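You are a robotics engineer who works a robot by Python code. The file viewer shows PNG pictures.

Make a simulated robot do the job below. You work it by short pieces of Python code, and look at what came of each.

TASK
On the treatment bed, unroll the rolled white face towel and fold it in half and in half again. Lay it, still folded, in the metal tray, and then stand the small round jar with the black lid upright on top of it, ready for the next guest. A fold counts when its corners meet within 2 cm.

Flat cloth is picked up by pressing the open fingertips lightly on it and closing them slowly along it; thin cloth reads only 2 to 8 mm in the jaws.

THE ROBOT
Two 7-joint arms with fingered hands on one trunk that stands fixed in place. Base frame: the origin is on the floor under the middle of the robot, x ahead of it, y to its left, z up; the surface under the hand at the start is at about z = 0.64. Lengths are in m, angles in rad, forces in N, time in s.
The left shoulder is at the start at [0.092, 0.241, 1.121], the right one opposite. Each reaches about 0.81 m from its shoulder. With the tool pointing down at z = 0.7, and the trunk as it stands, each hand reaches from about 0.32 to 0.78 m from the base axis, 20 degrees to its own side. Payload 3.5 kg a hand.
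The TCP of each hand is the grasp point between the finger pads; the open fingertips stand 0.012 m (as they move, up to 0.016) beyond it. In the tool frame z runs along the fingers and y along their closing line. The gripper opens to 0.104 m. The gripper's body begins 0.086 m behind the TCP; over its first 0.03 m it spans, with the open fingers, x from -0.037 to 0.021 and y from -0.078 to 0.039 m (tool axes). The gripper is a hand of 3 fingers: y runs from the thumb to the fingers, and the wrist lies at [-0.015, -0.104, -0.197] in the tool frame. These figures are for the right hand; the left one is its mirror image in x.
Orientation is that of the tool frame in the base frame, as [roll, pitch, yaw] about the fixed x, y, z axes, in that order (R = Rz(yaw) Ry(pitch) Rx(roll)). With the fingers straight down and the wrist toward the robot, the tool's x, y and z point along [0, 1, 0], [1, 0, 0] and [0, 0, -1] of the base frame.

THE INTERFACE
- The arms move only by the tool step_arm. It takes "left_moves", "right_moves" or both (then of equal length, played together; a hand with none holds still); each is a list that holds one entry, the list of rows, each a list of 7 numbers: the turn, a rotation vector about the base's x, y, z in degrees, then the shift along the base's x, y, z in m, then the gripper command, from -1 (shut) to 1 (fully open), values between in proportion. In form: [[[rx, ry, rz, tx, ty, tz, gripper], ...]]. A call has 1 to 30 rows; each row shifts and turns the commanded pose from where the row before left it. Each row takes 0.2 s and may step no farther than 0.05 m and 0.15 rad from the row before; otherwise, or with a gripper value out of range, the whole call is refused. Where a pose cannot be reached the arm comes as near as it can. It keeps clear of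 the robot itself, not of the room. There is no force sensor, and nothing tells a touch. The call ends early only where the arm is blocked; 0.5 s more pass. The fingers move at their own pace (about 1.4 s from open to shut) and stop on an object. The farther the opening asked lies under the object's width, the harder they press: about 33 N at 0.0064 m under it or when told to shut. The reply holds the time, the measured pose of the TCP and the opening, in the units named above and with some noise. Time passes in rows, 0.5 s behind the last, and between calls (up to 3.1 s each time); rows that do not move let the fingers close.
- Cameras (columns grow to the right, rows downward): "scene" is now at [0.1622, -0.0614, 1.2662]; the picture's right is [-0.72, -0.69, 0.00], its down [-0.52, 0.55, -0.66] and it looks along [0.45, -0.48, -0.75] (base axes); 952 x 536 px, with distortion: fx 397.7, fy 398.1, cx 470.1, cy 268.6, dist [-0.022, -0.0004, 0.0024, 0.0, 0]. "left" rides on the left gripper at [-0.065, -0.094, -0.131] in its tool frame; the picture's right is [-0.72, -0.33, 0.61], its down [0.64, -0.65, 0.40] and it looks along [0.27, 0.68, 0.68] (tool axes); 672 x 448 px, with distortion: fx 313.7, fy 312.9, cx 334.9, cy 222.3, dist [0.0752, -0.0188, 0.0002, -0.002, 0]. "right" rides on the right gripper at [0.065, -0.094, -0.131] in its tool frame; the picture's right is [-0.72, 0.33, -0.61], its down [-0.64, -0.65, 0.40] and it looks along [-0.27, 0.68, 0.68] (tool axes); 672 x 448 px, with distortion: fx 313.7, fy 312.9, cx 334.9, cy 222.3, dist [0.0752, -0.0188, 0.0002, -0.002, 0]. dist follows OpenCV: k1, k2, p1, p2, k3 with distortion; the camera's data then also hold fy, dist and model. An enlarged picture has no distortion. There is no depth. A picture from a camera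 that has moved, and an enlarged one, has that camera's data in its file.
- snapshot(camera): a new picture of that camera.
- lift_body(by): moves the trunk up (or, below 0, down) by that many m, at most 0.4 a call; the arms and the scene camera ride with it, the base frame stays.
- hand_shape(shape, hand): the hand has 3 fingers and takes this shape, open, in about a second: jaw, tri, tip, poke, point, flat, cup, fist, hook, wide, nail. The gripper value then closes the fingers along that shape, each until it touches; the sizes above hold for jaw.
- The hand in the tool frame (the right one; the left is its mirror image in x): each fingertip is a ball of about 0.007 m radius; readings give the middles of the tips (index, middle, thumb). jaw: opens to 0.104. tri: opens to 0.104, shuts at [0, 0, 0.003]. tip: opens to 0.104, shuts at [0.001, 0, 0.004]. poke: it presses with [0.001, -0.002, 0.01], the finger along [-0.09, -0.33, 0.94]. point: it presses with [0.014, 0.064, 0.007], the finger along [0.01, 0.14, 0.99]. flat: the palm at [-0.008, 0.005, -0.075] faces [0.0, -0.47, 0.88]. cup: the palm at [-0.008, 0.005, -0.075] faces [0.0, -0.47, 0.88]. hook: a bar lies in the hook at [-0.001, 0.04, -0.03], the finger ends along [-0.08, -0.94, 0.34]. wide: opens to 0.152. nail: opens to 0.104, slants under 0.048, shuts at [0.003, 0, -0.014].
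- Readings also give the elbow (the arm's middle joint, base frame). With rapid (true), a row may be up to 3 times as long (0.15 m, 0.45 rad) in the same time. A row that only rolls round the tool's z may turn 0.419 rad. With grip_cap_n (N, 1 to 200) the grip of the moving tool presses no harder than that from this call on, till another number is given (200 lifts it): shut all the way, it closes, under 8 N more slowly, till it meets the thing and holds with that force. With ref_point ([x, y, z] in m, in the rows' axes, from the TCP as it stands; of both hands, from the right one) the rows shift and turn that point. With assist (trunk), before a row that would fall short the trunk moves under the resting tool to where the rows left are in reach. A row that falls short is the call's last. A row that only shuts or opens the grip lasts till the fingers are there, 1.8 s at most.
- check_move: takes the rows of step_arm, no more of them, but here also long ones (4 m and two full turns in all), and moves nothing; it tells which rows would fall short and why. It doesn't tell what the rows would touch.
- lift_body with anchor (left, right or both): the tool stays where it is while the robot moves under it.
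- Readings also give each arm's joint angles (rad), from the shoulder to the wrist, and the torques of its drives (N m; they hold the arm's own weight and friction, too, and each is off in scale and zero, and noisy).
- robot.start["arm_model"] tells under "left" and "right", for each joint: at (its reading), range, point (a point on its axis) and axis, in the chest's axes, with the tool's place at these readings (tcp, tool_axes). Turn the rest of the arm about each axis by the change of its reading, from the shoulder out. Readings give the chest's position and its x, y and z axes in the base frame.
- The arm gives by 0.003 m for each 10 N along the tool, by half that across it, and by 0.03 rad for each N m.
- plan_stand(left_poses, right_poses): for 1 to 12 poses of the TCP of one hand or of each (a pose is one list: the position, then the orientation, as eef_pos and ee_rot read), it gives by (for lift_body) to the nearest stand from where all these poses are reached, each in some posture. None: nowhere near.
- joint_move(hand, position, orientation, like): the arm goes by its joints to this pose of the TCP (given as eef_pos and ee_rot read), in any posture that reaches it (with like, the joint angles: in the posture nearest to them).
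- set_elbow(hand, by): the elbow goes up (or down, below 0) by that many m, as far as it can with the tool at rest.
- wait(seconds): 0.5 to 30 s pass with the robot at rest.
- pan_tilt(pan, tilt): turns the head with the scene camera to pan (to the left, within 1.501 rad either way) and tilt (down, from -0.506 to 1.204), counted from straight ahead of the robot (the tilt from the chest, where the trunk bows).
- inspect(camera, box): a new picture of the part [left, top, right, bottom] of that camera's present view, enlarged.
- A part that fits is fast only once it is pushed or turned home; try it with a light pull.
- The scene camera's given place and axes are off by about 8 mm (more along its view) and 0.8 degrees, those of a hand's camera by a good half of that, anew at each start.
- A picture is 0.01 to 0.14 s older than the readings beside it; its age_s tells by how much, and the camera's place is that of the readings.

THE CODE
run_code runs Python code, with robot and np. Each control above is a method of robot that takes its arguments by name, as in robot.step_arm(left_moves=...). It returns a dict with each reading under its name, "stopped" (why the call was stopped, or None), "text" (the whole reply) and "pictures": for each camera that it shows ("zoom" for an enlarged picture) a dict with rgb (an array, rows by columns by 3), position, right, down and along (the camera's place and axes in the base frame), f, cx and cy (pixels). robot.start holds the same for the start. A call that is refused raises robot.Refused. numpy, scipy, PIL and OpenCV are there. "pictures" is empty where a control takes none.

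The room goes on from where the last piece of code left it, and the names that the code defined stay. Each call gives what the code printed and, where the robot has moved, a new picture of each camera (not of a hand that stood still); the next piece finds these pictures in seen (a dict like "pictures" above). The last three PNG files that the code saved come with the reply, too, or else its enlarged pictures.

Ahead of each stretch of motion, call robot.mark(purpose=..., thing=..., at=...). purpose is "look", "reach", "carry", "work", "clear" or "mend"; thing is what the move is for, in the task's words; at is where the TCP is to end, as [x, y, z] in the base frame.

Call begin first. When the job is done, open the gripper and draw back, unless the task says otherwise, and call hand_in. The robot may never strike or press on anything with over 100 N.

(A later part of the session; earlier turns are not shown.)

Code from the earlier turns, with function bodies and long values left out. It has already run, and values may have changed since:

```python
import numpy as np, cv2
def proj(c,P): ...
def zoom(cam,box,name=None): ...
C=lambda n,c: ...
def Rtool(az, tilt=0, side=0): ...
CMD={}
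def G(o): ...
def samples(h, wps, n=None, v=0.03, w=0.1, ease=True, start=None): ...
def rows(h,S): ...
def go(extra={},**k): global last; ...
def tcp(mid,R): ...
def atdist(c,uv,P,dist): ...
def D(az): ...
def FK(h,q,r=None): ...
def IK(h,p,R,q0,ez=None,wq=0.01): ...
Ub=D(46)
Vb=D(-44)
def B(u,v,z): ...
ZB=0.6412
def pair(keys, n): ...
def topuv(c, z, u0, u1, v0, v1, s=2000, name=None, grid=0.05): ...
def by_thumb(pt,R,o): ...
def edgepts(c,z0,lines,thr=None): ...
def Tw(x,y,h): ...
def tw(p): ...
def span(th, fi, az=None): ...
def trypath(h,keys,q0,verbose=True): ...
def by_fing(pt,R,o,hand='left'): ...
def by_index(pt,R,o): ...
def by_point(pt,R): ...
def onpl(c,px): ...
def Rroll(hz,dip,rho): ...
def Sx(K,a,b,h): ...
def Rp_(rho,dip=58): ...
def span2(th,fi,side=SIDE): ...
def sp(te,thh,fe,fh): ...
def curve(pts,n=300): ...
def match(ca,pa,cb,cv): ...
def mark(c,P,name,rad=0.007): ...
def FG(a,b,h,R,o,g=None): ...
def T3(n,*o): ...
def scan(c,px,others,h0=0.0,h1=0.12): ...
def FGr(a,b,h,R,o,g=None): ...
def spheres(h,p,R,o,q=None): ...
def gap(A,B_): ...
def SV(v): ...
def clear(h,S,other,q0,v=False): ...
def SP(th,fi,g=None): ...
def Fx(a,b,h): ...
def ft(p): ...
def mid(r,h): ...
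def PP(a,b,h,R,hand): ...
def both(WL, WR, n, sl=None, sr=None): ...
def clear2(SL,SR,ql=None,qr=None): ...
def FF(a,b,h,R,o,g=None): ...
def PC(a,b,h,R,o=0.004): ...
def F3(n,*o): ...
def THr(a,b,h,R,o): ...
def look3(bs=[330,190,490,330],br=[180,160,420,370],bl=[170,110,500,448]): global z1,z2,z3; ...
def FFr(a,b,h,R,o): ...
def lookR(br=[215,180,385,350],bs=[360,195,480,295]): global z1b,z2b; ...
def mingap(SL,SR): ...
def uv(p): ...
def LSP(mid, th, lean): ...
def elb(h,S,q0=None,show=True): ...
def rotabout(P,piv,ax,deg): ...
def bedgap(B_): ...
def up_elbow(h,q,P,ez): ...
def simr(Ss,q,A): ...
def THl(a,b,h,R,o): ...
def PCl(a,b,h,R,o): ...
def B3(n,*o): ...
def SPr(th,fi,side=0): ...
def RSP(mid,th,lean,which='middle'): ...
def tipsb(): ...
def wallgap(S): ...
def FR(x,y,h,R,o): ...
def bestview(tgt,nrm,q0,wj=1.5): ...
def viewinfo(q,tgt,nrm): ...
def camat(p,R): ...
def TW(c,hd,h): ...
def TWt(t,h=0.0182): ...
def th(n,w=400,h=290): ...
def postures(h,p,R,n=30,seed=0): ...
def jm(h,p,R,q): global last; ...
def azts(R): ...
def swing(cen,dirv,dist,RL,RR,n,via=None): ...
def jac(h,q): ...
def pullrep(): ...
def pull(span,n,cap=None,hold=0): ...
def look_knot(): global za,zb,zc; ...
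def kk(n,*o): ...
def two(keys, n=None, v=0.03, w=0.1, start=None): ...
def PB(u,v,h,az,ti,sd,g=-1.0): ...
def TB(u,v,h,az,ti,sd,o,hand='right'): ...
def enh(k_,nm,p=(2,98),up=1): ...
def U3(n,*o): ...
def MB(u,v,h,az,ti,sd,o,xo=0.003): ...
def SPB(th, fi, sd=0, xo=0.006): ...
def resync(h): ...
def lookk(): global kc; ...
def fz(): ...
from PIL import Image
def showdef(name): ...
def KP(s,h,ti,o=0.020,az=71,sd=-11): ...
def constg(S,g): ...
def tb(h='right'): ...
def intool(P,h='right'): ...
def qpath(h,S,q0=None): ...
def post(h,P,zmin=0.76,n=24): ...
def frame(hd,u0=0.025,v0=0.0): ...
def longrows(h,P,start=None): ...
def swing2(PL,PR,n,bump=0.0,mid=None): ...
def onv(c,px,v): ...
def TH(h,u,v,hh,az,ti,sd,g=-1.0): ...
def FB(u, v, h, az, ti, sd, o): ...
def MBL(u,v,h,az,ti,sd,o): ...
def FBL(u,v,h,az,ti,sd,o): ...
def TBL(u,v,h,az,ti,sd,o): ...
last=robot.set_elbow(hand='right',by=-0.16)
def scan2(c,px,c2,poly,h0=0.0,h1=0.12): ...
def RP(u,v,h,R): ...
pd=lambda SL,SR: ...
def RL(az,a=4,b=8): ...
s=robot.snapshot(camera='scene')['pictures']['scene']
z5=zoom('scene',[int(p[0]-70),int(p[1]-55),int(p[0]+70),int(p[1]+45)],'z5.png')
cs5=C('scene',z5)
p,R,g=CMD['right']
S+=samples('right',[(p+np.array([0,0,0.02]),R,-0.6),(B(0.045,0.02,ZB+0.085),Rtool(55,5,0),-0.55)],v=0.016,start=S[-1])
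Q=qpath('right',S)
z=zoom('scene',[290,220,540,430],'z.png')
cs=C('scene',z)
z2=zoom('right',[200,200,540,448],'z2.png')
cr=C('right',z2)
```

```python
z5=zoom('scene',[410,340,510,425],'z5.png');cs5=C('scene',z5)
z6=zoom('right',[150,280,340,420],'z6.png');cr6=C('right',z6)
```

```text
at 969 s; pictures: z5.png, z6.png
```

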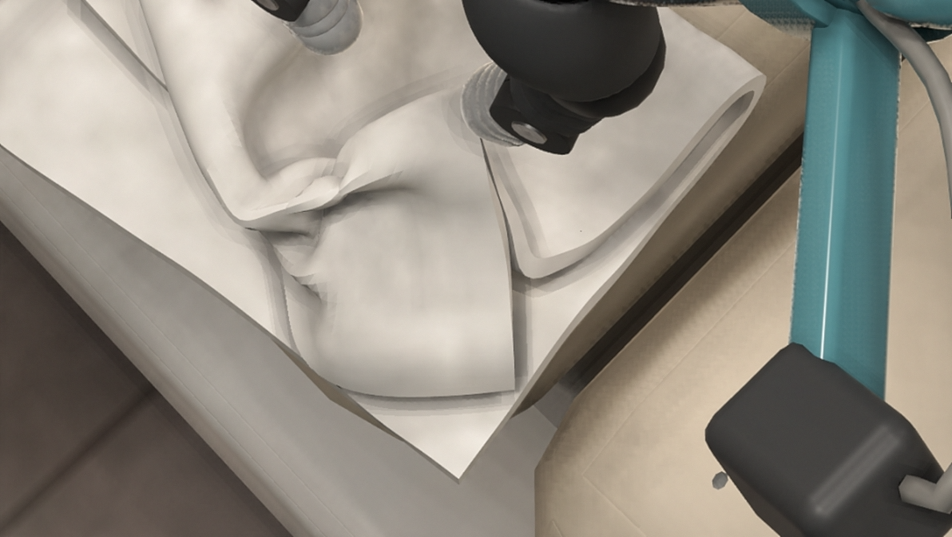

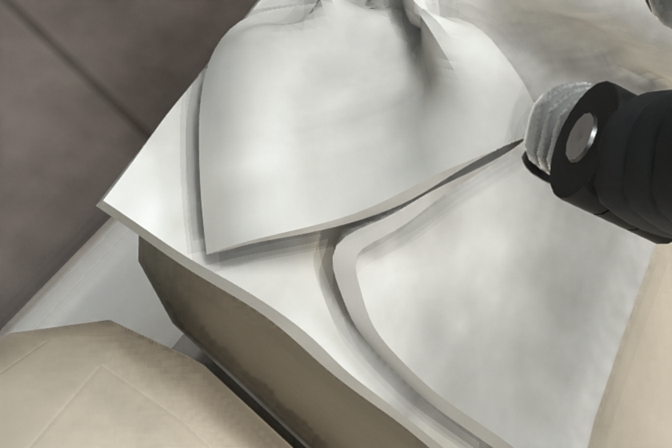

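```python
U3('K4',(cs5,(514,389)),(cr6,(207,252)));U3('K2',(cs5,(459,480)),(cr6,(102,203)))
e=[(207,252),(270,240),(330,226),(380,207),(440,178),(520,140)]
for px in[(513,350),(511,300),(506,250),(495,200),(482,150)]: print(px,scan2(cs5,px,cr6,e))
U3('Zfold',(cs5,(532,268)),(cr6,(345,245)))
e2=[(207,252),(200,180),(200,110),(208,60),(225,30)]
for px in[(470,393),(420,396),(370,392),(330,380)]: print(px,scan2(cs5,px,cr6,e2))
e3=[(102,203),(200,266),(270,305),(330,362),(420,430)]
for px in[(490,440),(520,400),(560,342),(600,295)]: print('bottom',px,scan2(cs5,px,cr6,e3,-0.02,0.03))
```

```text
K4 [0.0037 0.0055 0.0005] [0.0, 0.0]
K2 [ 0.0002 -0.0147 -0.0061] [0.0002, 0.0002]
(513, 350) (array([0.0086, 0.0103, 0.0045]), np.float64(0.4))
(511, 300) (array([0.015 , 0.0165, 0.0095]), np.float64(0.3))
(506, 250) (array([0.021 , 0.0213, 0.018 ]), np.float64(0.2))
(495, 200) (array([0.0277, 0.025 , 0.027 ]), np.float64(0.2))
(482, 150) (array([0.0349, 0.0286, 0.035 ]), np.float64(0.4))
Zfold [0.0142 0.022  0.0186] [0.0, 0.0]
(470, 393) (array([ 0.0099, -0.0014,  0.    ]), np.float64(0.3))
(420, 396) (array([ 0.0163, -0.0097,  0.003 ]), np.float64(0.1))
(370, 392) (array([ 0.0161, -0.0223,  0.0325]), np.float64(0.2))
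(330, 380) (array([ 0.0298, -0.022 ,  0.0115]), np.float64(0.1))
bottom (490, 440) (array([ 0.001 , -0.0046, -0.004 ]), np.float64(0.4))
bottom (520, 400) (array([ 0.0016,  0.0052, -0.0015]), np.float64(0.5))
bottom (560, 342) (array([0.0029, 0.0188, 0.003 ]), np.float64(0.4))
bottom (600, 295) (array([ 0.0046,  0.0332, -0.0005]), np.float64(0.4))
at 969 s; pictures: none, as the robot has not moved
```

```python
o=0.024
for az,ti in[(60,30),(50,30),(46,38),(35,35)]:
    W=[TB(-0.008,0.018,0.045,(55+az)/2,ti*0.6,0,o),TB(-0.014,0.016,0.017,az,ti,0,o)]
    S=constg(samples('right',W,v=0.016),CMD['right'][2])
    Q=qpath('right',S);print(az,ti,len(S),np.round(Q[0][-1],2),Q[1:]);mingap([CMD['left']]*len(S),S)
print(CMD['right'][2],G(0.024))
```

```text
60 30 7 [ 0.92  0.82 -1.44  2.2  -0.07 -0.44  0.85] (np.float64(1.2589157490005122e-06), np.float64(0.837684680803651))
gap 0.184 jar 0.079
50 30 7 [ 0.85  0.78 -1.44  2.25 -0.31 -0.65  1.06] (np.float64(1.49188501576524e-06), np.float64(0.821909106682883))
gap 0.184 jar 0.087
46 38 8 [ 0.65  0.78 -1.33  2.22 -0.67 -0.58  1.25] (np.float64(2.013889952631568e-06), np.float64(0.802185186208185))
gap 0.184 jar 0.088
35 35 8 [ 0.74  0.7  -1.5   2.26 -0.7  -0.94  1.32] (np.float64(1.3364236228913823e-06), np.float64(0.7960719912727688))
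gap 0.184 jar 0.097
-0.55 -0.5384615384615384
at 969 s; pictures: none, as the robot has not moved
```

```python
az,ti=55,32
W=[TB(-0.008,0.018,0.045,55,ti*0.6,0,o),TB(-0.014,0.014,0.017,az,ti,0,o)]
S=constg(samples('right',W,v=0.016),CMD['right'][2])
robot.mark(purpose='reach',thing='white face towel (right top corner)',at=list(S[-1][0]))
go(right=S)
z5=zoom('scene',[410,340,510,425],'z5.png');cs5=C('scene',z5)
z6=zoom('right',[200,230,400,380],'z6.png');cr6=C('right',z6)
tb('right')
```

```text
right pos [ 0.4106 -0.0066  0.6683] err mm [-3.1 -1.7 -2.5] rot err [-0.   0.  -0.2] open 0.0234 
   q [0.819, 0.815, -1.407, 2.227, -0.293, -0.511, 1.007] tau [6.12, 2.36, 4.33, 4.24, -0.34, 0.5, 0.1] elbow [0.2448, -0.4392, 0.8261]
t 971.0 stopped None chest [0.1109, -0.0002, 1.0278] []
[array([0.0137, 0.002 , 0.0335]), array([0.016 , 0.0192, 0.0336]), array([-0.0176,  0.0134,  0.0146])]
at 971 s; pictures: scene, right, z5.png, z6.png
```

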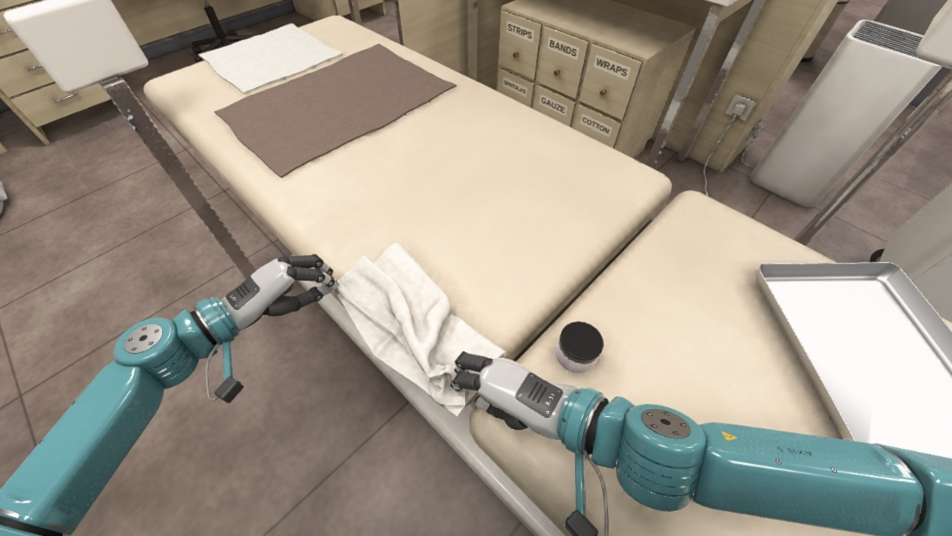

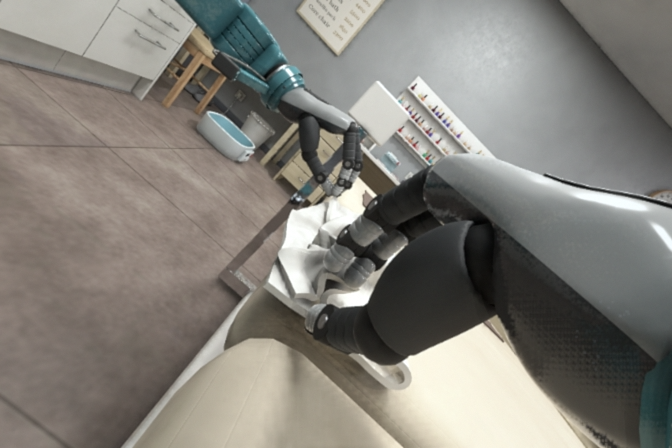

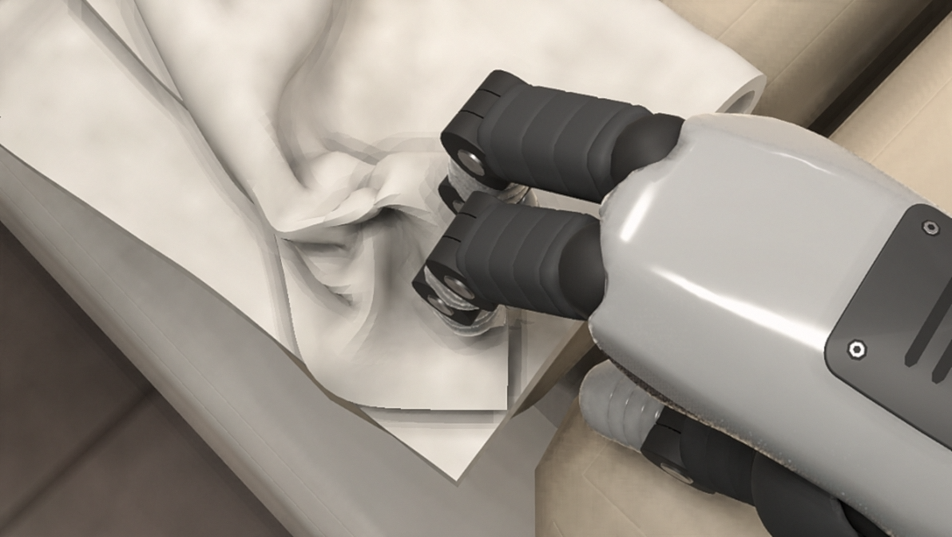

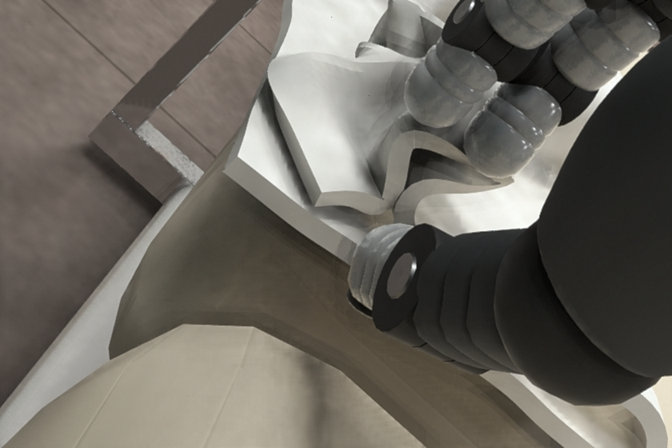

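```python
U3('K4',(cs5,(507,409)),(cr6,(316,200)));U3('K2',(cs5,(456,484)),(cr6,(230,168)))
e=[(316,200),(350,198),(380,207),(395,185),(400,145),(430,143),(465,158)]
for px in[(507,380),(507,350),(507,325)]: print(px,scan2(cs5,px,cr6,e))
e2=[(316,200),(295,140),(272,75)]
for px in[(470,409),(420,409),(370,406)]: print(px,scan2(cs5,px,cr6,e2))
```

```text
K4 [0.0002 0.     0.0074] [0.0002, 0.0002]
K2 [-0.0013 -0.0165  0.0011] [0.0005, 0.0005]
(507, 380) (array([0.0041, 0.0038, 0.009 ]), np.float64(0.7))
(507, 350) (array([0.0083, 0.0082, 0.0095]), np.float64(0.3))
(507, 325) (array([0.0074, 0.0075, 0.027 ]), np.float64(0.3))
(470, 409) (array([ 0.0055, -0.0057,  0.0085]), np.float64(0.7))
(420, 409) (array([ 0.0126, -0.0131,  0.01  ]), np.float64(0.5))
(370, 406) (array([ 0.0204, -0.0199,  0.0105]), np.float64(0.5))
at 971 s; pictures: none, as the robot has not moved
```

```python
o=0.024
for az,ti,sd in[(20,40,0),(10,40,0),(0,40,0),(10,40,-12),(10,40,12),(0,35,12),(0,35,-12)]:
    W=[TB(-0.016,0.0,0.024,50,34,0,o),TB(-0.004,-0.034,0.018,(az+50)/2,38,sd/2,o),TB(0.010,-0.036,0.006,az,ti,sd,o)]
    S=constg(samples('right',W,v=0.016),CMD['right'][2])
    Q=qpath('right',S);print(az,ti,sd,len(S),np.round(Q[0][-1],2),Q[1:],robot.check_move(right_moves=[longrows('right',S)] if False else [rows('right',S)])['text'][:150])
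```

```text
20 40 0 8 [ 0.32  0.34 -1.3   2.07 -1.11 -1.05  1.24] (np.float64(9.495347740631849e-07), np.float64(0.7282706168054996)) every row is in reach
right fingertips at the last pose, as now bent (base frame): [[0.41, 0.05, 0.67], [0.415, 0.034, 0.67], [0.384, 0.034, 0.647]]
10 40 0 11 [ 0.28  0.23 -1.3   1.99 -1.22 -1.2   1.27] (np.float64(8.228837360339634e-07), np.float64(0.7215381820803806)) right hand would fall short: row 8, 9, 10 (row 8: the arm would meet the robot's body; short by 0.004 m and 0.087 rad; the last pose is in reach with 
0 40 0 13 [ 0.24  0.12 -1.3   1.9  -1.33 -1.35  1.31] (np.float64(7.911748042922043e-07), np.float64(0.718980683300703)) right hand would fall short: row 8, 9, 10, 11, 12 (row 8: the arm would meet the robot's body; short by 0.003 m and 0.087 rad; the last pose is in rea
10 40 -12 12 [ 0.28  0.1  -1.34  1.87 -1.32 -1.38  1.16] (np.float64(8.458202445897878e-07), np.float64(0.7185942877276202)) right hand would fall short: row 7, 8, 9, 10, 11 (row 7: the arm would meet the robot's body; short by 0.003 m and 0.087 rad; the last pose is in reac
10 40 12 9 [ 0.27  0.36 -1.24  2.06 -1.15 -0.99  1.41] (np.float64(8.899623368649272e-07), np.float64(0.7291748085214274)) every row is in reach
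right fingertips at the last pose, as now bent (base frame): [[0.411, 0.045, 0.671], [0.416, 0.029, 0.668], [0.384, 0.035, 0.647
0 35 12 11 [ 0.24  0.23 -1.23  2.04 -1.13 -1.18  1.36] (np.float64(8.512339073013008e-07), np.float64(0.7220301050508666)) right hand would fall short: row 8, 9, 10 (row 8: the arm would meet the robot's body; short by 0.003 m and 0.07 rad; the last pose is in reach with t
0 35 -12 14 [ 0.27 -0.03 -1.29  1.8  -1.31 -1.53  1.12] (np.float64(7.889403299919484e-07), np.float64(0.7186127132872847)) right hand would fall short: row 7, 8, 9, 10, 11, 12, 13 (row 7: the arm would meet the robot's body; short by 0.003 m and 0.07 rad; the last pose is
at 971 s; pictures: scene
```

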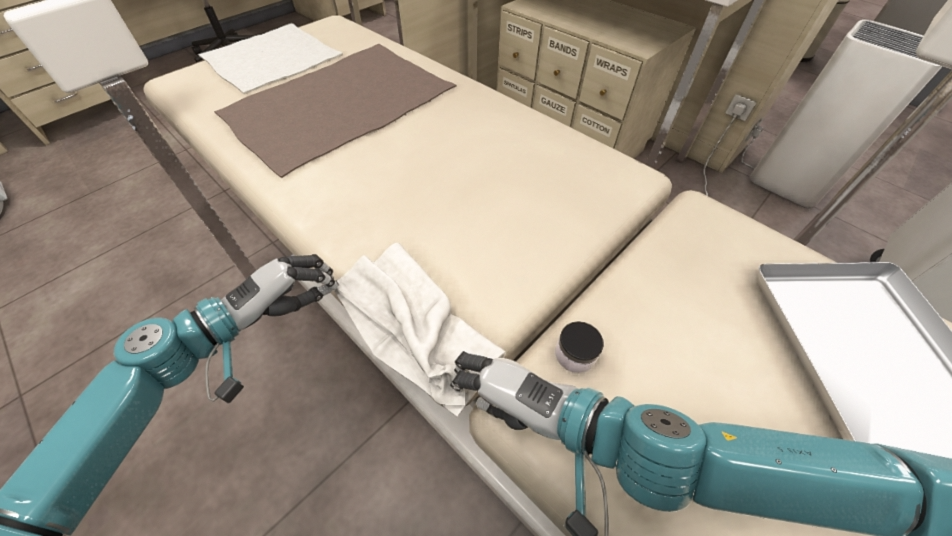

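```python
for az,ti,sd in[(35,42,8),(30,42,12),(30,38,12),(25,38,15),(18,36,15)]:
    W=[TB(-0.016,0.0,0.024,50,36,0,o),TB(-0.006,-0.030,0.018,(az+50)/2,40,sd/2,o),TB(0.010,-0.034,0.006,az,ti,sd,o)]
    S=constg(samples('right',W,v=0.016),CMD['right'][2])
    Q=qpath('right',S);print(az,ti,sd,len(S),np.round(Q[0][-1],2),Q[1:],robot.check_move(right_moves=[rows('right',S)])['text'][:40])
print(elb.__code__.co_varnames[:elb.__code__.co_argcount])
try: print(elb('right',Q[0][-1]))
except Exception as e: print(e)
```

```text
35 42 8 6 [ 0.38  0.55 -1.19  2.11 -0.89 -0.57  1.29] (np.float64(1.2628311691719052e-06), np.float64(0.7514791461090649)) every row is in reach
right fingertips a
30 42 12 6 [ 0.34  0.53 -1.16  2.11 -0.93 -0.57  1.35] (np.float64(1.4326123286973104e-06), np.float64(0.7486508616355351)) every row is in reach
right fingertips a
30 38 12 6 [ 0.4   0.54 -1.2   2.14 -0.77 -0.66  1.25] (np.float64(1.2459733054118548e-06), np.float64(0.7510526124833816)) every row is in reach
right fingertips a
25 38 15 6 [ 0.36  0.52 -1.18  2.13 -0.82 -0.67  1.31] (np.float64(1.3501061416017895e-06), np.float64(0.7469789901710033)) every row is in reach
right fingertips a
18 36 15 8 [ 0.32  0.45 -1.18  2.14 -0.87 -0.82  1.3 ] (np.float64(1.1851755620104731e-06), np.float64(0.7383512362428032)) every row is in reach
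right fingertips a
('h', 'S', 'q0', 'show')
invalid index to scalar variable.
at 971 s; pictures: scene
```

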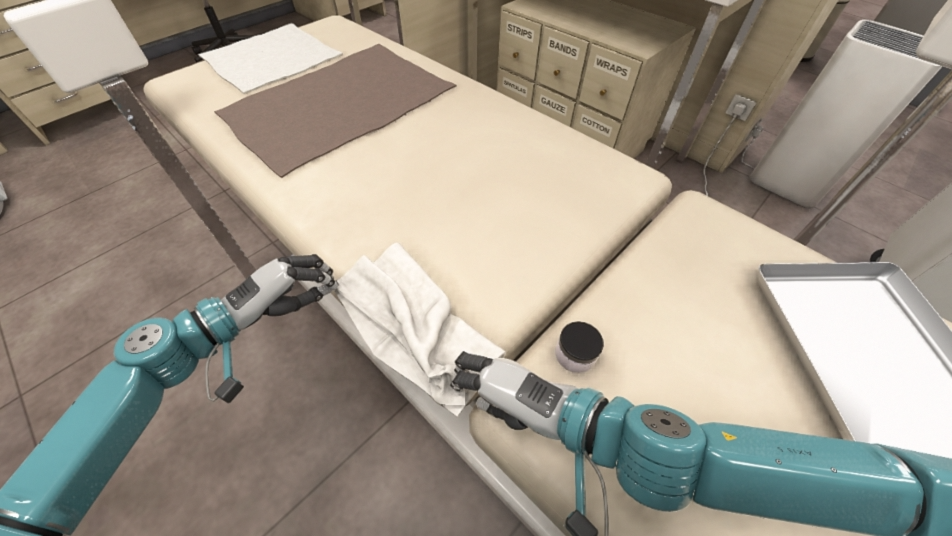

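```python
W=[TB(-0.016,0.004,0.026,50,37,0,o),TB(-0.006,-0.030,0.020,38,42,6,o),TB(0.006,-0.036,0.011,32,43,10,o)]
S=constg(samples('right',W,v=0.014),CMD['right'][2])
go(right=S)
if last['right_elbow'][2]<0.78:
    last=robot.set_elbow(hand='right',by=float(0.80-last['right_elbow'][2]));print(last['text'][:200],last['right_elbow'],last['right_joint angles'])
z5=zoom('scene',[410,340,510,425],'z5.png');cs5=C('scene',z5)
z6=zoom('right',[230,220,430,370],'z6.png');cr6=C('right',z6)
tb('right')
```

```text
right pos [0.3912 0.0367 0.6668] err mm [-2.4 -1.5 -0.5] rot err [ 0.3  0.  -0.2] open 0.0234 
   q [0.314, 0.55, -1.162, 2.128, -0.986, -0.564, 1.358] tau [3.22, -0.34, 1.95, 5.38, -0.47, 0.37, 0.06] elbow [0.1431, -0.3721, 0.7509]
t 972.6 stopped None chest [0.111, -0.0002, 1.0277] []
clock: 974.0
left_eef_pos: [0.5838, 0.2126, 0.6661]
left_ee_rot: [2.304, 0.06, 0.774]
left_opening: 0.003
left_shape: jaw
left_fingertips: [[-0.006, 0.0039, 0.0032], [0.0109, 0.0054, 0.003], [-0.0002, [0.2682, -0.3839, 0.798] [0.901, 0.592, -1.81, 2.126, -1.018, -1.018, 1.758]
[array([ 0.0309, -0.0362,  0.0359]), array([ 0.0284, -0.0192,  0.0338]), array([ 0.0026, -0.0366,  0.0102])]
at 974 s; pictures: scene, right, z5.png, z6.png
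```

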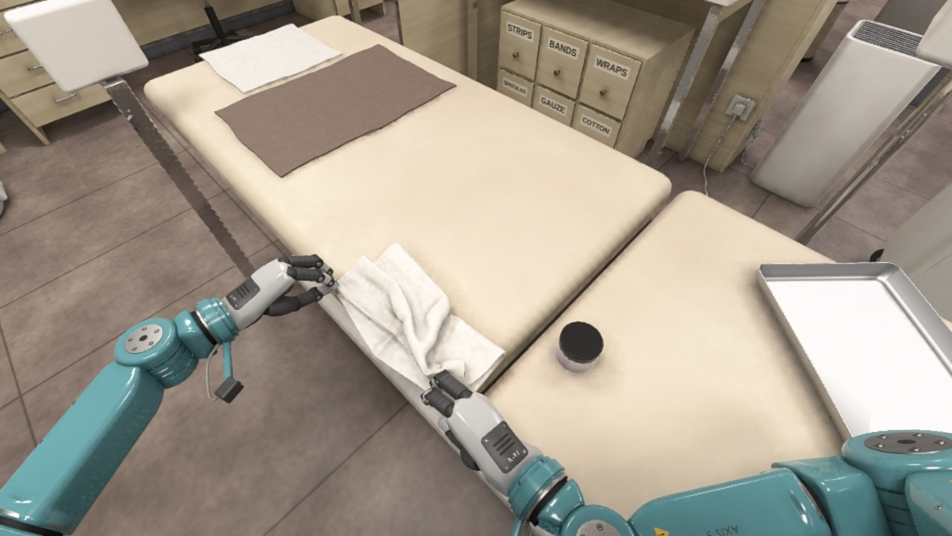

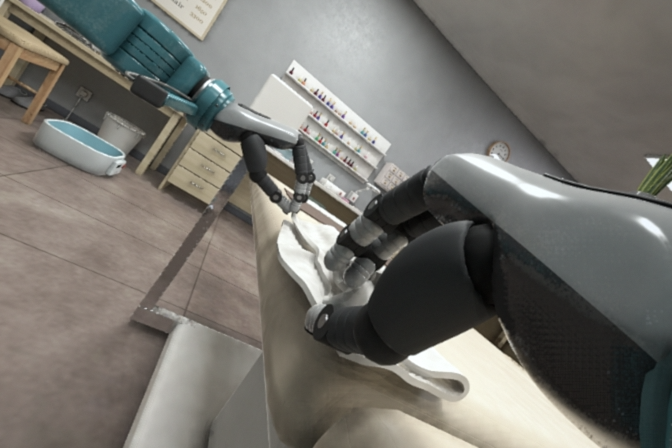

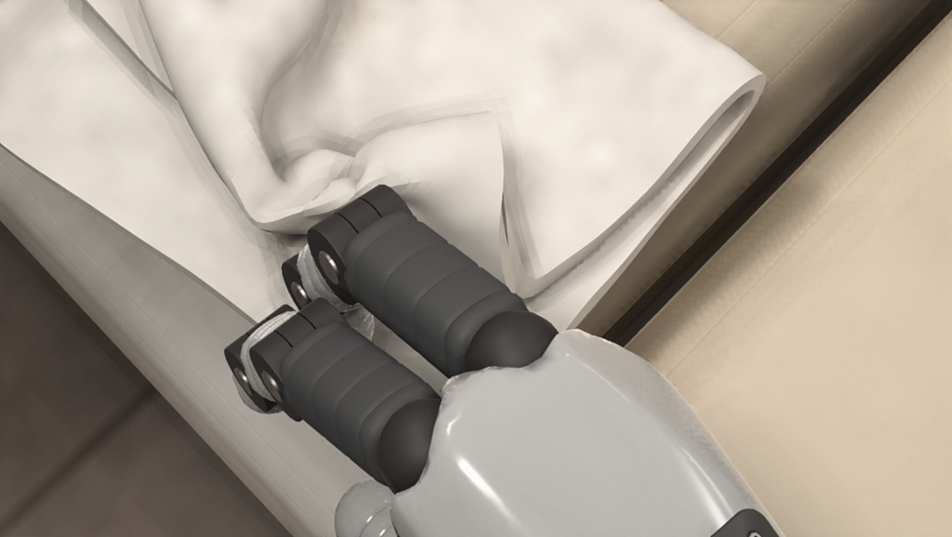

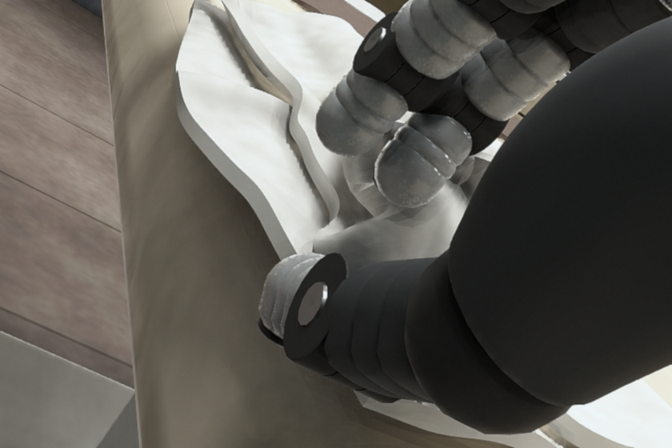

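```python
l=robot.snapshot(camera='left')['pictures']['left'];Image.fromarray(l['rgb']).save('l.png')
print(proj(l,B(0,0,ZB)),proj(l,B(0.05,0,ZB)),proj(l,B(0.1,0,ZB)))
print(proj(cr6,B(0.0,0.0,ZB+0.0074)),proj(cr6,B(-0.001,-0.0165,ZB+0.001)),proj(cr6,B(0.0126,-0.013,ZB+0.01)),proj(cr6,B(0.0204,-0.02,ZB+0.0105)),proj(cr6,B(0.03,-0.023,ZB+0.008)))
```

```text
[[900.2209 -54.5074]] [[822.3978  12.1422]] [[693.725   98.5978]]
[[457.2454 402.5173]] [[370.8395 401.4988]] [[390.4904 325.0528]] [[352.4071 286.5579]] [[320.901  265.4928]]
at 974 s; pictures: l.png
```

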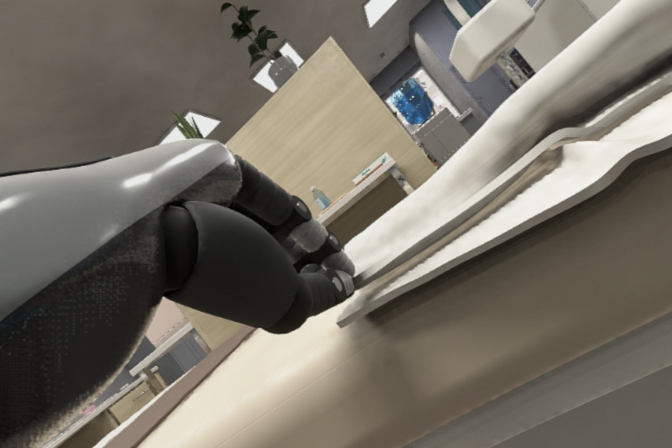

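```python
resync('right') if False else None
W=[TB(0.014,-0.037,0.001,30,43,10,o)]
S=constg(samples('right',W,n=3),CMD['right'][2])
go(right=S)
z6=zoom('right',[270,240,420,360],'z6.png');cr6=C('right',z6)
tb('right')
for P in[(0,0,0.0074),(-0.001,-0.0165,0.001),(0.0126,-0.013,0.01),(0.0204,-0.02,0.0105),(0.03,-0.023,0.008),(0.03,-0.021,0.0),(0.06,-0.024,0.0)]: print(P,proj(cr6,B(P[0],P[1],ZB+P[2])).round())
```

```text
right pos [0.3961 0.0444 0.6556] err mm [-2.6  0.1 -1.7] rot err [ 0.3 -0.1  0. ] open 0.0234 
   q [0.873, 0.548, -1.791, 2.07, -1.026, -1.038, 1.763] tau [5.81, -0.71, 3.55, 4.39, -0.77, -0.16, 0.01] elbow [0.2709, -0.3743, 0.7862]
t 975.1 stopped None chest [0.1109, -0.0002, 1.0278] []
[array([ 0.0403, -0.0372,  0.025 ]), array([ 0.0372, -0.0203,  0.0228]), array([ 0.0121, -0.0386, -0.0008])]
(0, 0, 0.0074) [[490. 414.]]
(-0.001, -0.0165, 0.001) [[381. 415.]]
(0.0126, -0.013, 0.01) [[400. 314.]]
(0.0204, -0.02, 0.0105) [[348. 264.]]
(0.03, -0.023, 0.008) [[303. 237.]]
(0.03, -0.021, 0.0) [[284. 283.]]
(0.06, -0.024, 0.0) [[222. 185.]]
at 975 s; pictures: scene, right, z6.png
```

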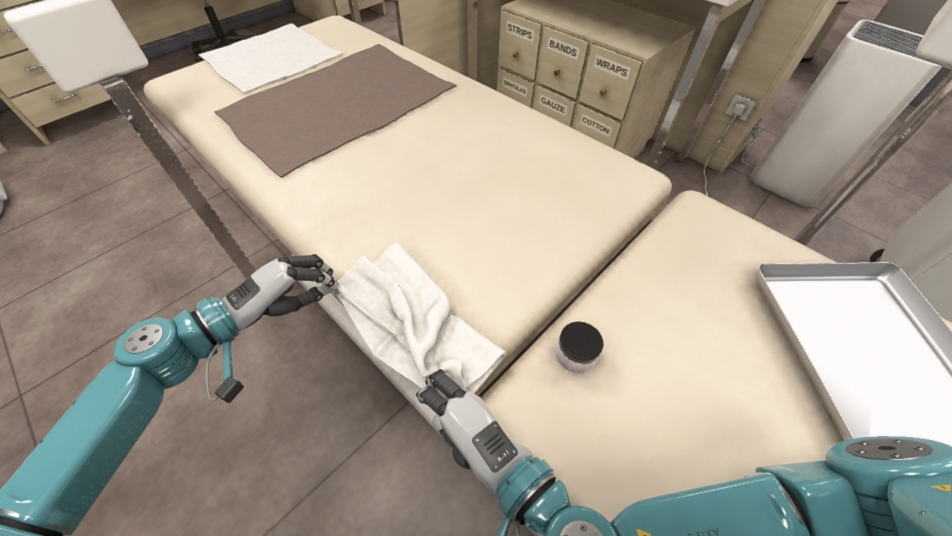

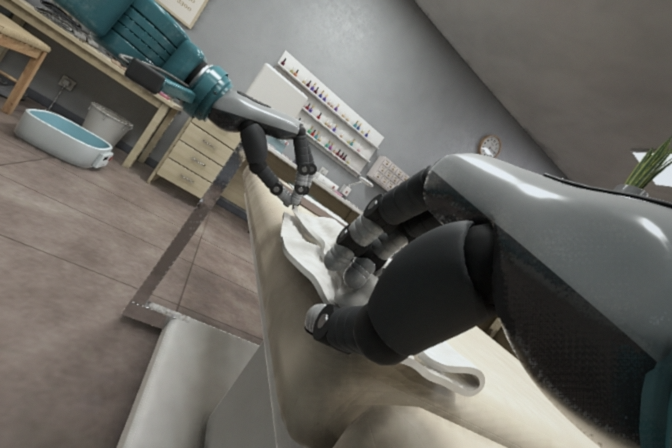

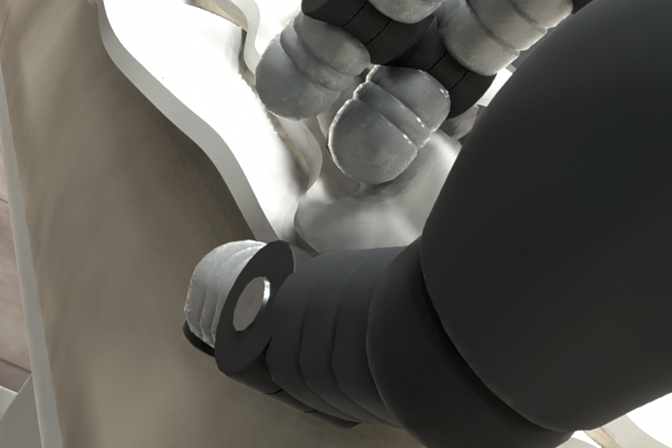

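```python
W=[TB(-0.008,-0.038,0.008,36,43,8,0.036),TB(-0.019,-0.012,0.017,45,43,4,0.05),TB(-0.014,0.014,0.0145,50,42,0,0.05)]
S=samples('right',W,v=0.014)
S=[(p,R,min(g,G(0.05))) for p,R,g in S]
Q=qpath('right',S);print(len(S),np.round(Q[0][-1],2),Q[1:]);mingap([CMD['left']]*len(S),S)
robot.mark(purpose='reach',thing='white face towel (right top corner)',at=list(S[-1][0]))
go(right=S)
z5=zoom('scene',[410,340,510,425],'z5.png');cs5=C('scene',z5)
z6=zoom('right',[220,260,400,380],'z6.png');cr6=C('right',z6)
tb('right')
```

```text
7 [ 1.1   0.78 -1.83  2.18 -0.96 -0.72  1.75] (np.float64(4.4175082590861814e-07), np.float64(0.7911099809018405))
gap 0.199 jar 0.086
right pos [ 0.418  -0.0025  0.6787] err mm [-1.3 -2.4 -0.6] rot err [ 0.2  0.  -0.2] open 0.0487 
   q [1.119, 0.784, -1.859, 2.183, -0.981, -0.745, 1.772] tau [7.83, 0.9, 3.76, 4.39, -0.46, -0.26, 0.04] elbow [0.2908, -0.4328, 0.8524]
t 977.0 stopped None chest [0.1133, 0.0, 1.0269] []
[array([0.0314, 0.0062, 0.0557]), array([0.0318, 0.0226, 0.0551]), array([-0.0175,  0.0148,  0.0129])]
at 977 s; pictures: scene, right, z5.png, z6.png
```

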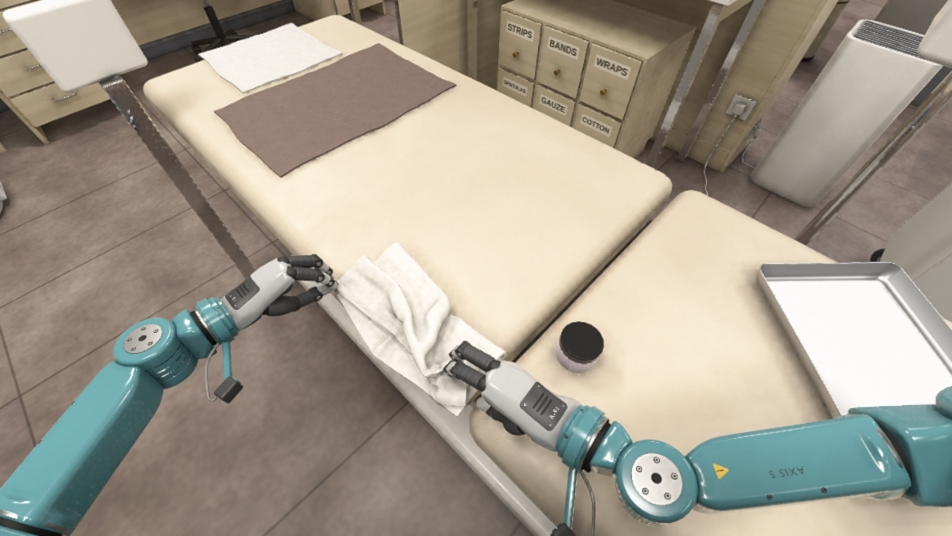

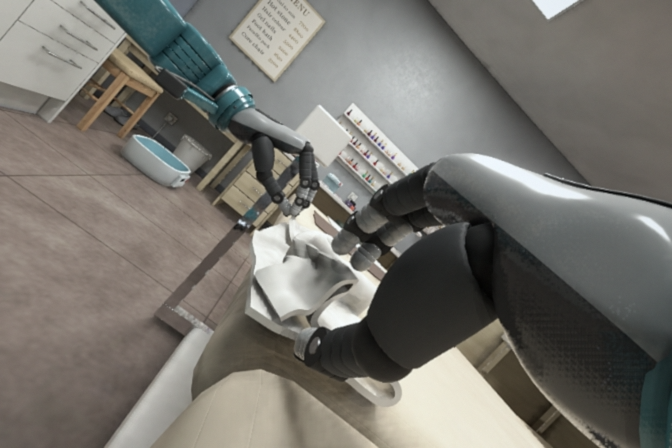

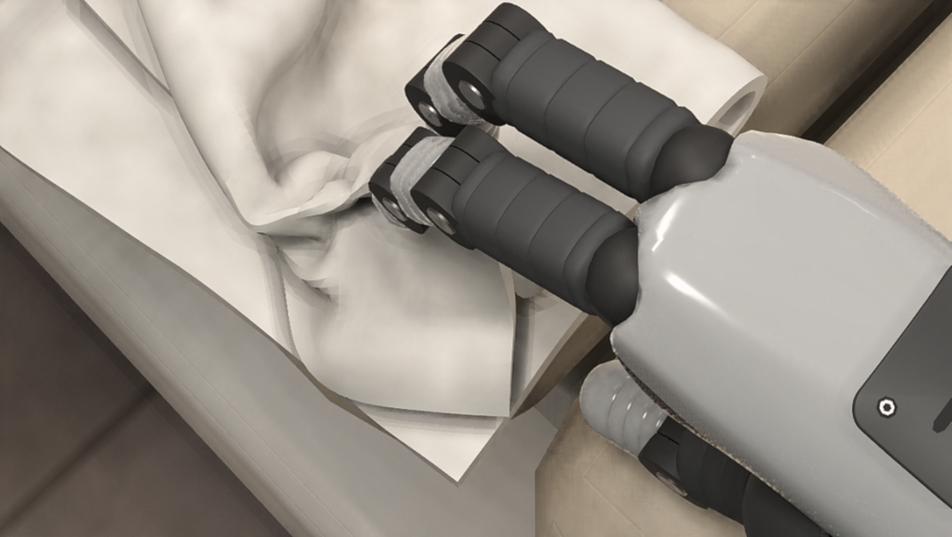

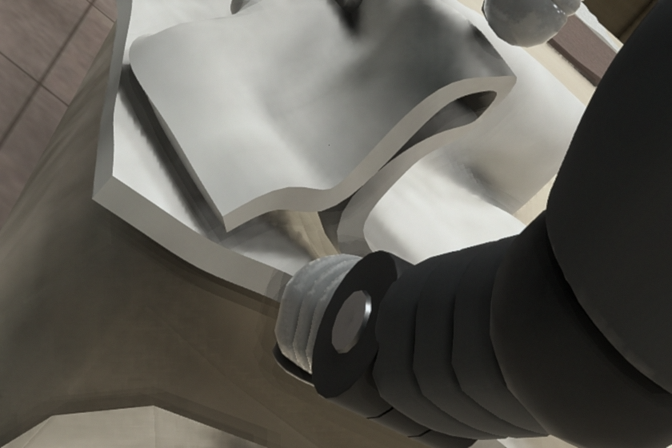

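```python
U3('K4',(cs5,(509,416)),(cr6,(226,225)));U3('K2',(cs5,(458,484)),(cr6,(103,189)))
e=[(226,225),(245,211),(270,200),(300,197),(335,197),(380,155),(430,105)]
for px in[(510,390),(512,360),(514,330),(515,300),(514,275)]: print(px,scan2(cs5,px,cr6,e))
U3('Zfold',(cs5,(530,292)),(cr6,(352,232)))
U3('thumb',(cs5,(612,397)),(cr6,(325,318)))
```

```text
K4 [-0.0014 -0.0004  0.0094] [0.0008, 0.0008]
K2 [-0.0018 -0.0165  0.0029] [0.0003, 0.0003]
(510, 390) (array([0.0016, 0.0022, 0.012 ]), np.float64(0.2))
(512, 360) (array([0.0048, 0.0061, 0.0155]), np.float64(0.2))
(514, 330) (array([0.0084, 0.0105, 0.017 ]), np.float64(0.8))
(515, 300) (array([0.0118, 0.0143, 0.0205]), np.float64(0.4))
(514, 275) (array([0.0129, 0.0152, 0.0305]), np.float64(0.3))
Zfold [0.0119 0.0195 0.0153] [0.0005, 0.0005]
thumb [-0.0148  0.0152  0.0133] [0.0, 0.0]
at 977 s; pictures: none, as the robot has not moved
```

```python
o=0.05
W=[TB(-0.006,0.011,0.0135,50,42,0,o),TB(0.004,0.006,0.0135,50,42,0,o),TB(0.011,0.001,0.017,50,42,0,o),TB(0.014,-0.002,0.021,50,42,0,o)]
S=constg(samples('right',W,v=0.005),CMD['right'][2])
go(right=S)
z5=zoom('scene',[410,340,510,425],'z5.png');cs5=C('scene',z5)
z6=zoom('right',[220,270,400,390],'z6.png');cr6=C('right',z6)
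tb('right')
```

```text
right pos [0.425  0.0309 0.6852] err mm [-2.3 -0.2 -0.6] rot err [ 0.3  0.  -0.3] open 0.0487 
   q [1.133, 0.674, -1.834, 2.154, -0.867, -0.784, 1.684] tau [7.72, 0.17, 4.16, 4.15, -0.55, -0.16, 0.04] elbow [0.3102, -0.4069, 0.8428]
t 979.0 stopped None chest [0.113, -0.0001, 1.027] []
[array([ 0.0603, -0.012 ,  0.0622]), array([0.0607, 0.0044, 0.0617]), array([ 0.0114, -0.0034,  0.0194])]
at 979 s; pictures: scene, right, z5.png, z6.png
```

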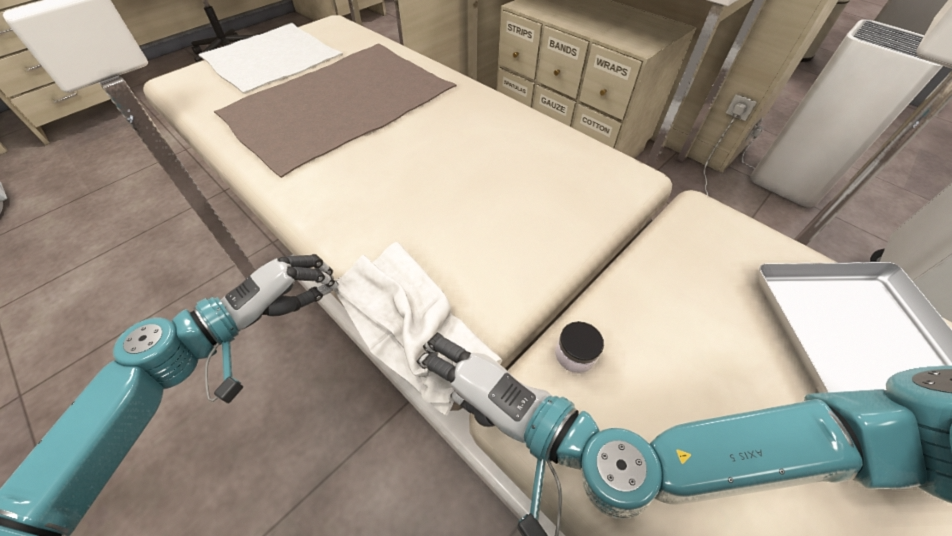

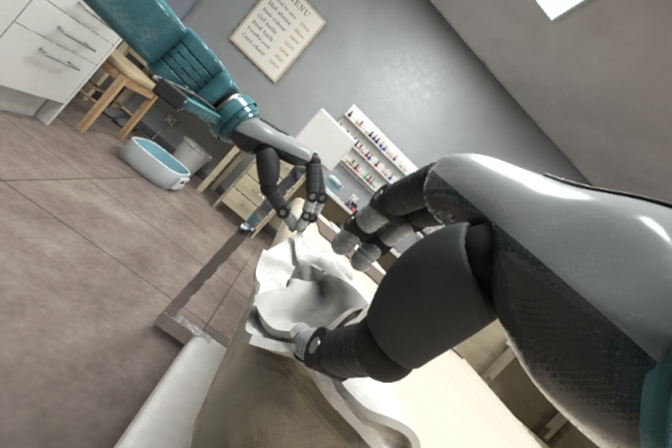

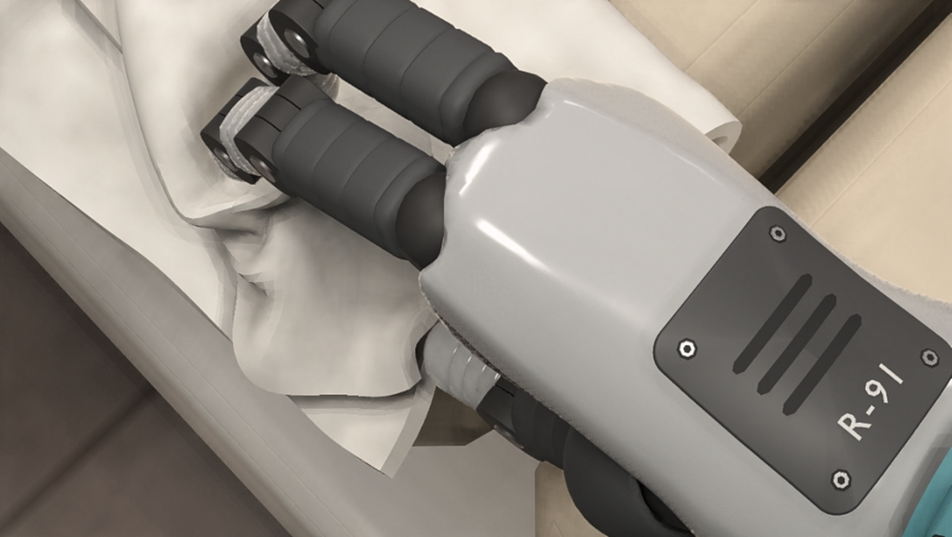

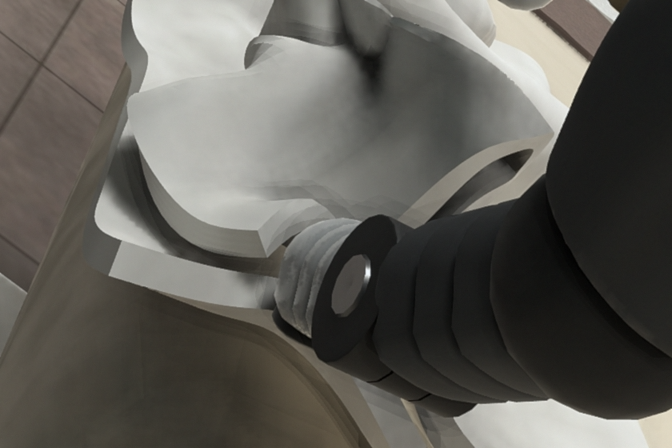

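```python
U3('K4',(cs5,(412,388)),(cr6,(266,243)));U3('K2',(cs5,(387,473)),(cr6,(114,258)))
e=[(114,258),(190,275),(275,292)]
for px in[(400,450),(415,420),(428,395)]: print(px,scan2(cs5,px,cr6,e,-0.02,0.04))
e=[(266,243),(285,218),(310,208),(335,212)]
for px in[(410,365),(415,340),(428,322)]: print(px,scan2(cs5,px,cr6,e,-0.02,0.05))
th=B(0.0114,-0.0034,ZB+0.0194);print(proj(cs5,th),proj(cr6,th))
```

```text
K4 [ 0.0148 -0.0114  0.0169] [0.0012, 0.0012]
K2 [ 0.0094 -0.0257  0.0057] [0.0002, 0.0002]
(400, 450) (array([ 0.0105, -0.021 ,  0.007 ]), np.float64(0.7))
(415, 420) (array([ 0.0121, -0.015 ,  0.009 ]), np.float64(0.8))
(428, 395) (array([ 0.0134, -0.0099,  0.0105]), np.float64(0.9))
(410, 365) (array([ 0.0193, -0.0091,  0.015 ]), np.float64(3.3))
(415, 340) (array([ 0.0201, -0.0064,  0.0225]), np.float64(1.3))
(428, 322) (array([ 0.0204, -0.0023,  0.024 ]), np.float64(11.4))
[[456.0627 363.9626]] [[317.4385 273.2032]]
at 979 s; pictures: none, as the robot has not moved
```

```python
u0,v0,h0=0.0145,-0.003,0.0215
S=samples('right',[TB(u0,v0,h0,50,40,0,0.032),TB(u0,v0,h0,50,30,0,0.018),TB(u0+0.001,v0,h0-0.001,50,22,0,0.010),TB(u0+0.001,v0,h0-0.001,50,22,0,0.0)],n=10,ease=False)
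S+=[S[-1]]*2
Q=qpath('right',S);print(len(S),np.round(Q[0][-1],2),Q[1:])
go(right=S,extra=dict(grip_cap_n=8))
z5=zoom('scene',[410,340,510,425],'z5.png');cs5=C('scene',z5)
z6=zoom('right',[230,230,410,350],'z6.png');cr6=C('right',z6)
tb('right')
```

```text
12 [ 1.4   0.59 -1.95  2.24 -0.21 -0.92  1.41] (np.float64(5.369754006661724e-07), np.float64(0.845693012719966))
right pos [0.4153 0.0197 0.6662] err mm [-1.8 -0.6 -0.9] rot err [-0.1 -0.1 -0.3] open 0.0101 
   q [1.386, 0.593, -1.939, 2.243, -0.213, -0.934, 1.405] tau [9.1, -0.41, 4.58, 3.01, -0.52, 0.12, 0.09] elbow [0.3574, -0.3852, 0.8835]
t 982.1 stopped None chest [0.1125, -0.0004, 1.0271] []
[array([ 0.0234, -0.0104,  0.025 ]), array([0.0301, 0.0061, 0.0251]), array([ 0.0135, -0.0051,  0.0219])]
at 982 s; pictures: scene, right, z5.png, z6.png
```

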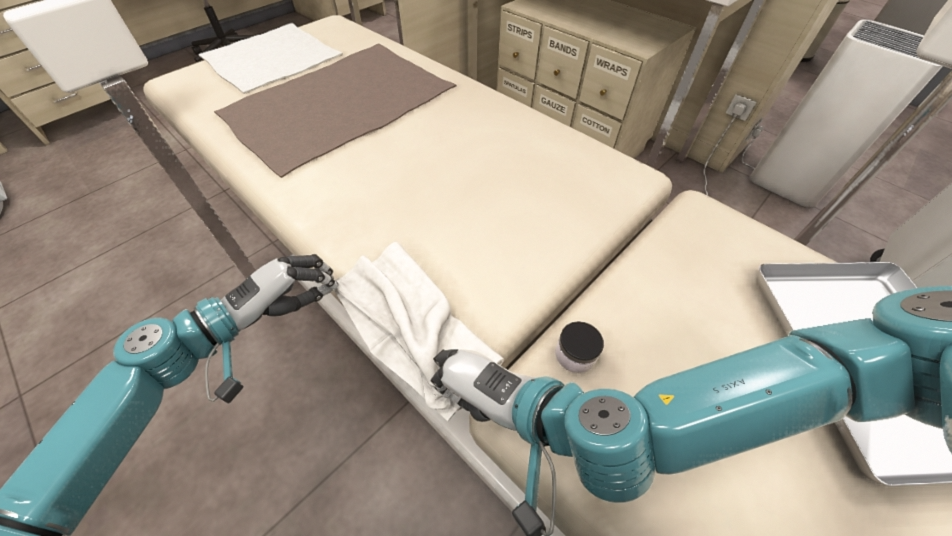

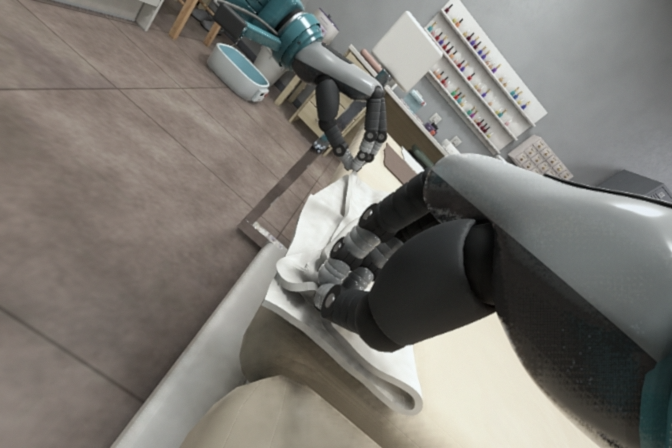

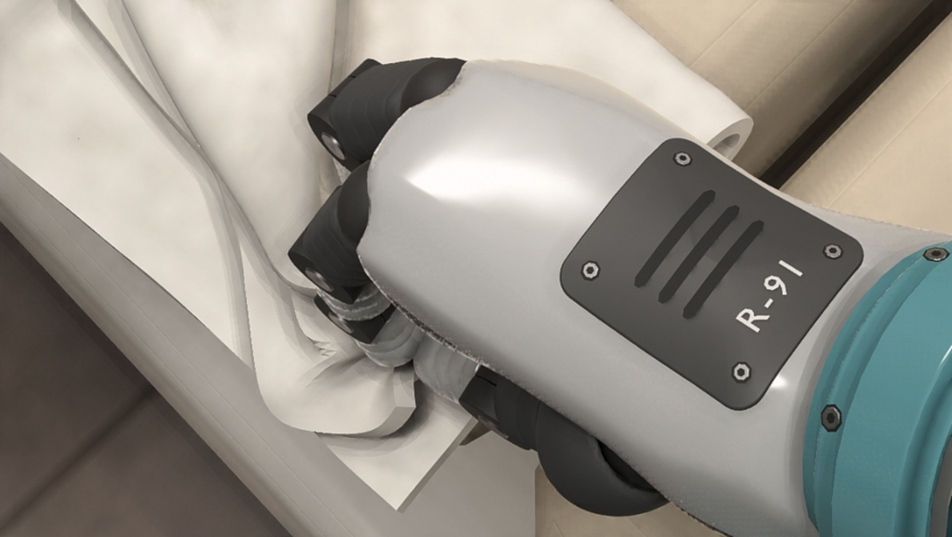

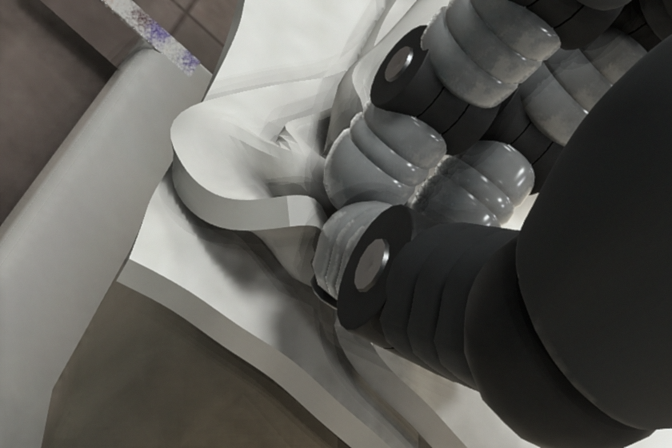

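```python
k4=U3('K4',(cs5,(404,404)),(cr6,(300,212)));k2=U3('K2',(cs5,(399,510)),(cr6,(126,270)))
p,R,g=CMD['right']
d=(uv(k2)-uv(k4));print(d)
S=samples('right',[(p+(-0.004)*Ub+(-0.006)*Vb+np.array([0,0,0.004]),R,-1),(p+(-0.008)*Ub+(-0.014)*Vb+np.array([0,0,0.003]),R,-1)],n=5)
robot.mark(purpose='work',thing='white face towel (right top corner onto the lower one)',at=list(S[-1][0]))
go(right=S)
z5=zoom('scene',[410,350,510,435],'z5.png');cs5=C('scene',z5)
z6=zoom('right',[230,230,410,350],'z6.png');cr6=C('right',z6)
tb('right')
```

```text
K4 [ 0.0122 -0.0165  0.0225] [0.0007, 0.0007]
K2 [ 0.0032 -0.0287  0.0023] [0.0002, 0.0002]
[-0.009  -0.0122 -0.0202]
right pos [0.4002 0.0235 0.6693] err mm [-1.2 -0.8 -0.8] rot err [-0.   0.  -0.2] open 0.0025 
   q [1.358, 0.578, -1.939, 2.278, -0.227, -0.991, 1.393] tau [8.61, -0.02, 4.55, 3.13, -0.55, 0.21, 0.04] elbow [0.3561, -0.3852, 0.8754]
t 983.5 stopped None chest [0.1125, -0.0004, 1.0271] []
[array([ 0.0147, -0.0234,  0.0263]), array([ 0.0196, -0.0072,  0.027 ]), array([ 0.006 , -0.0182,  0.0235])]
at 984 s; pictures: scene, right, z5.png, z6.png
```

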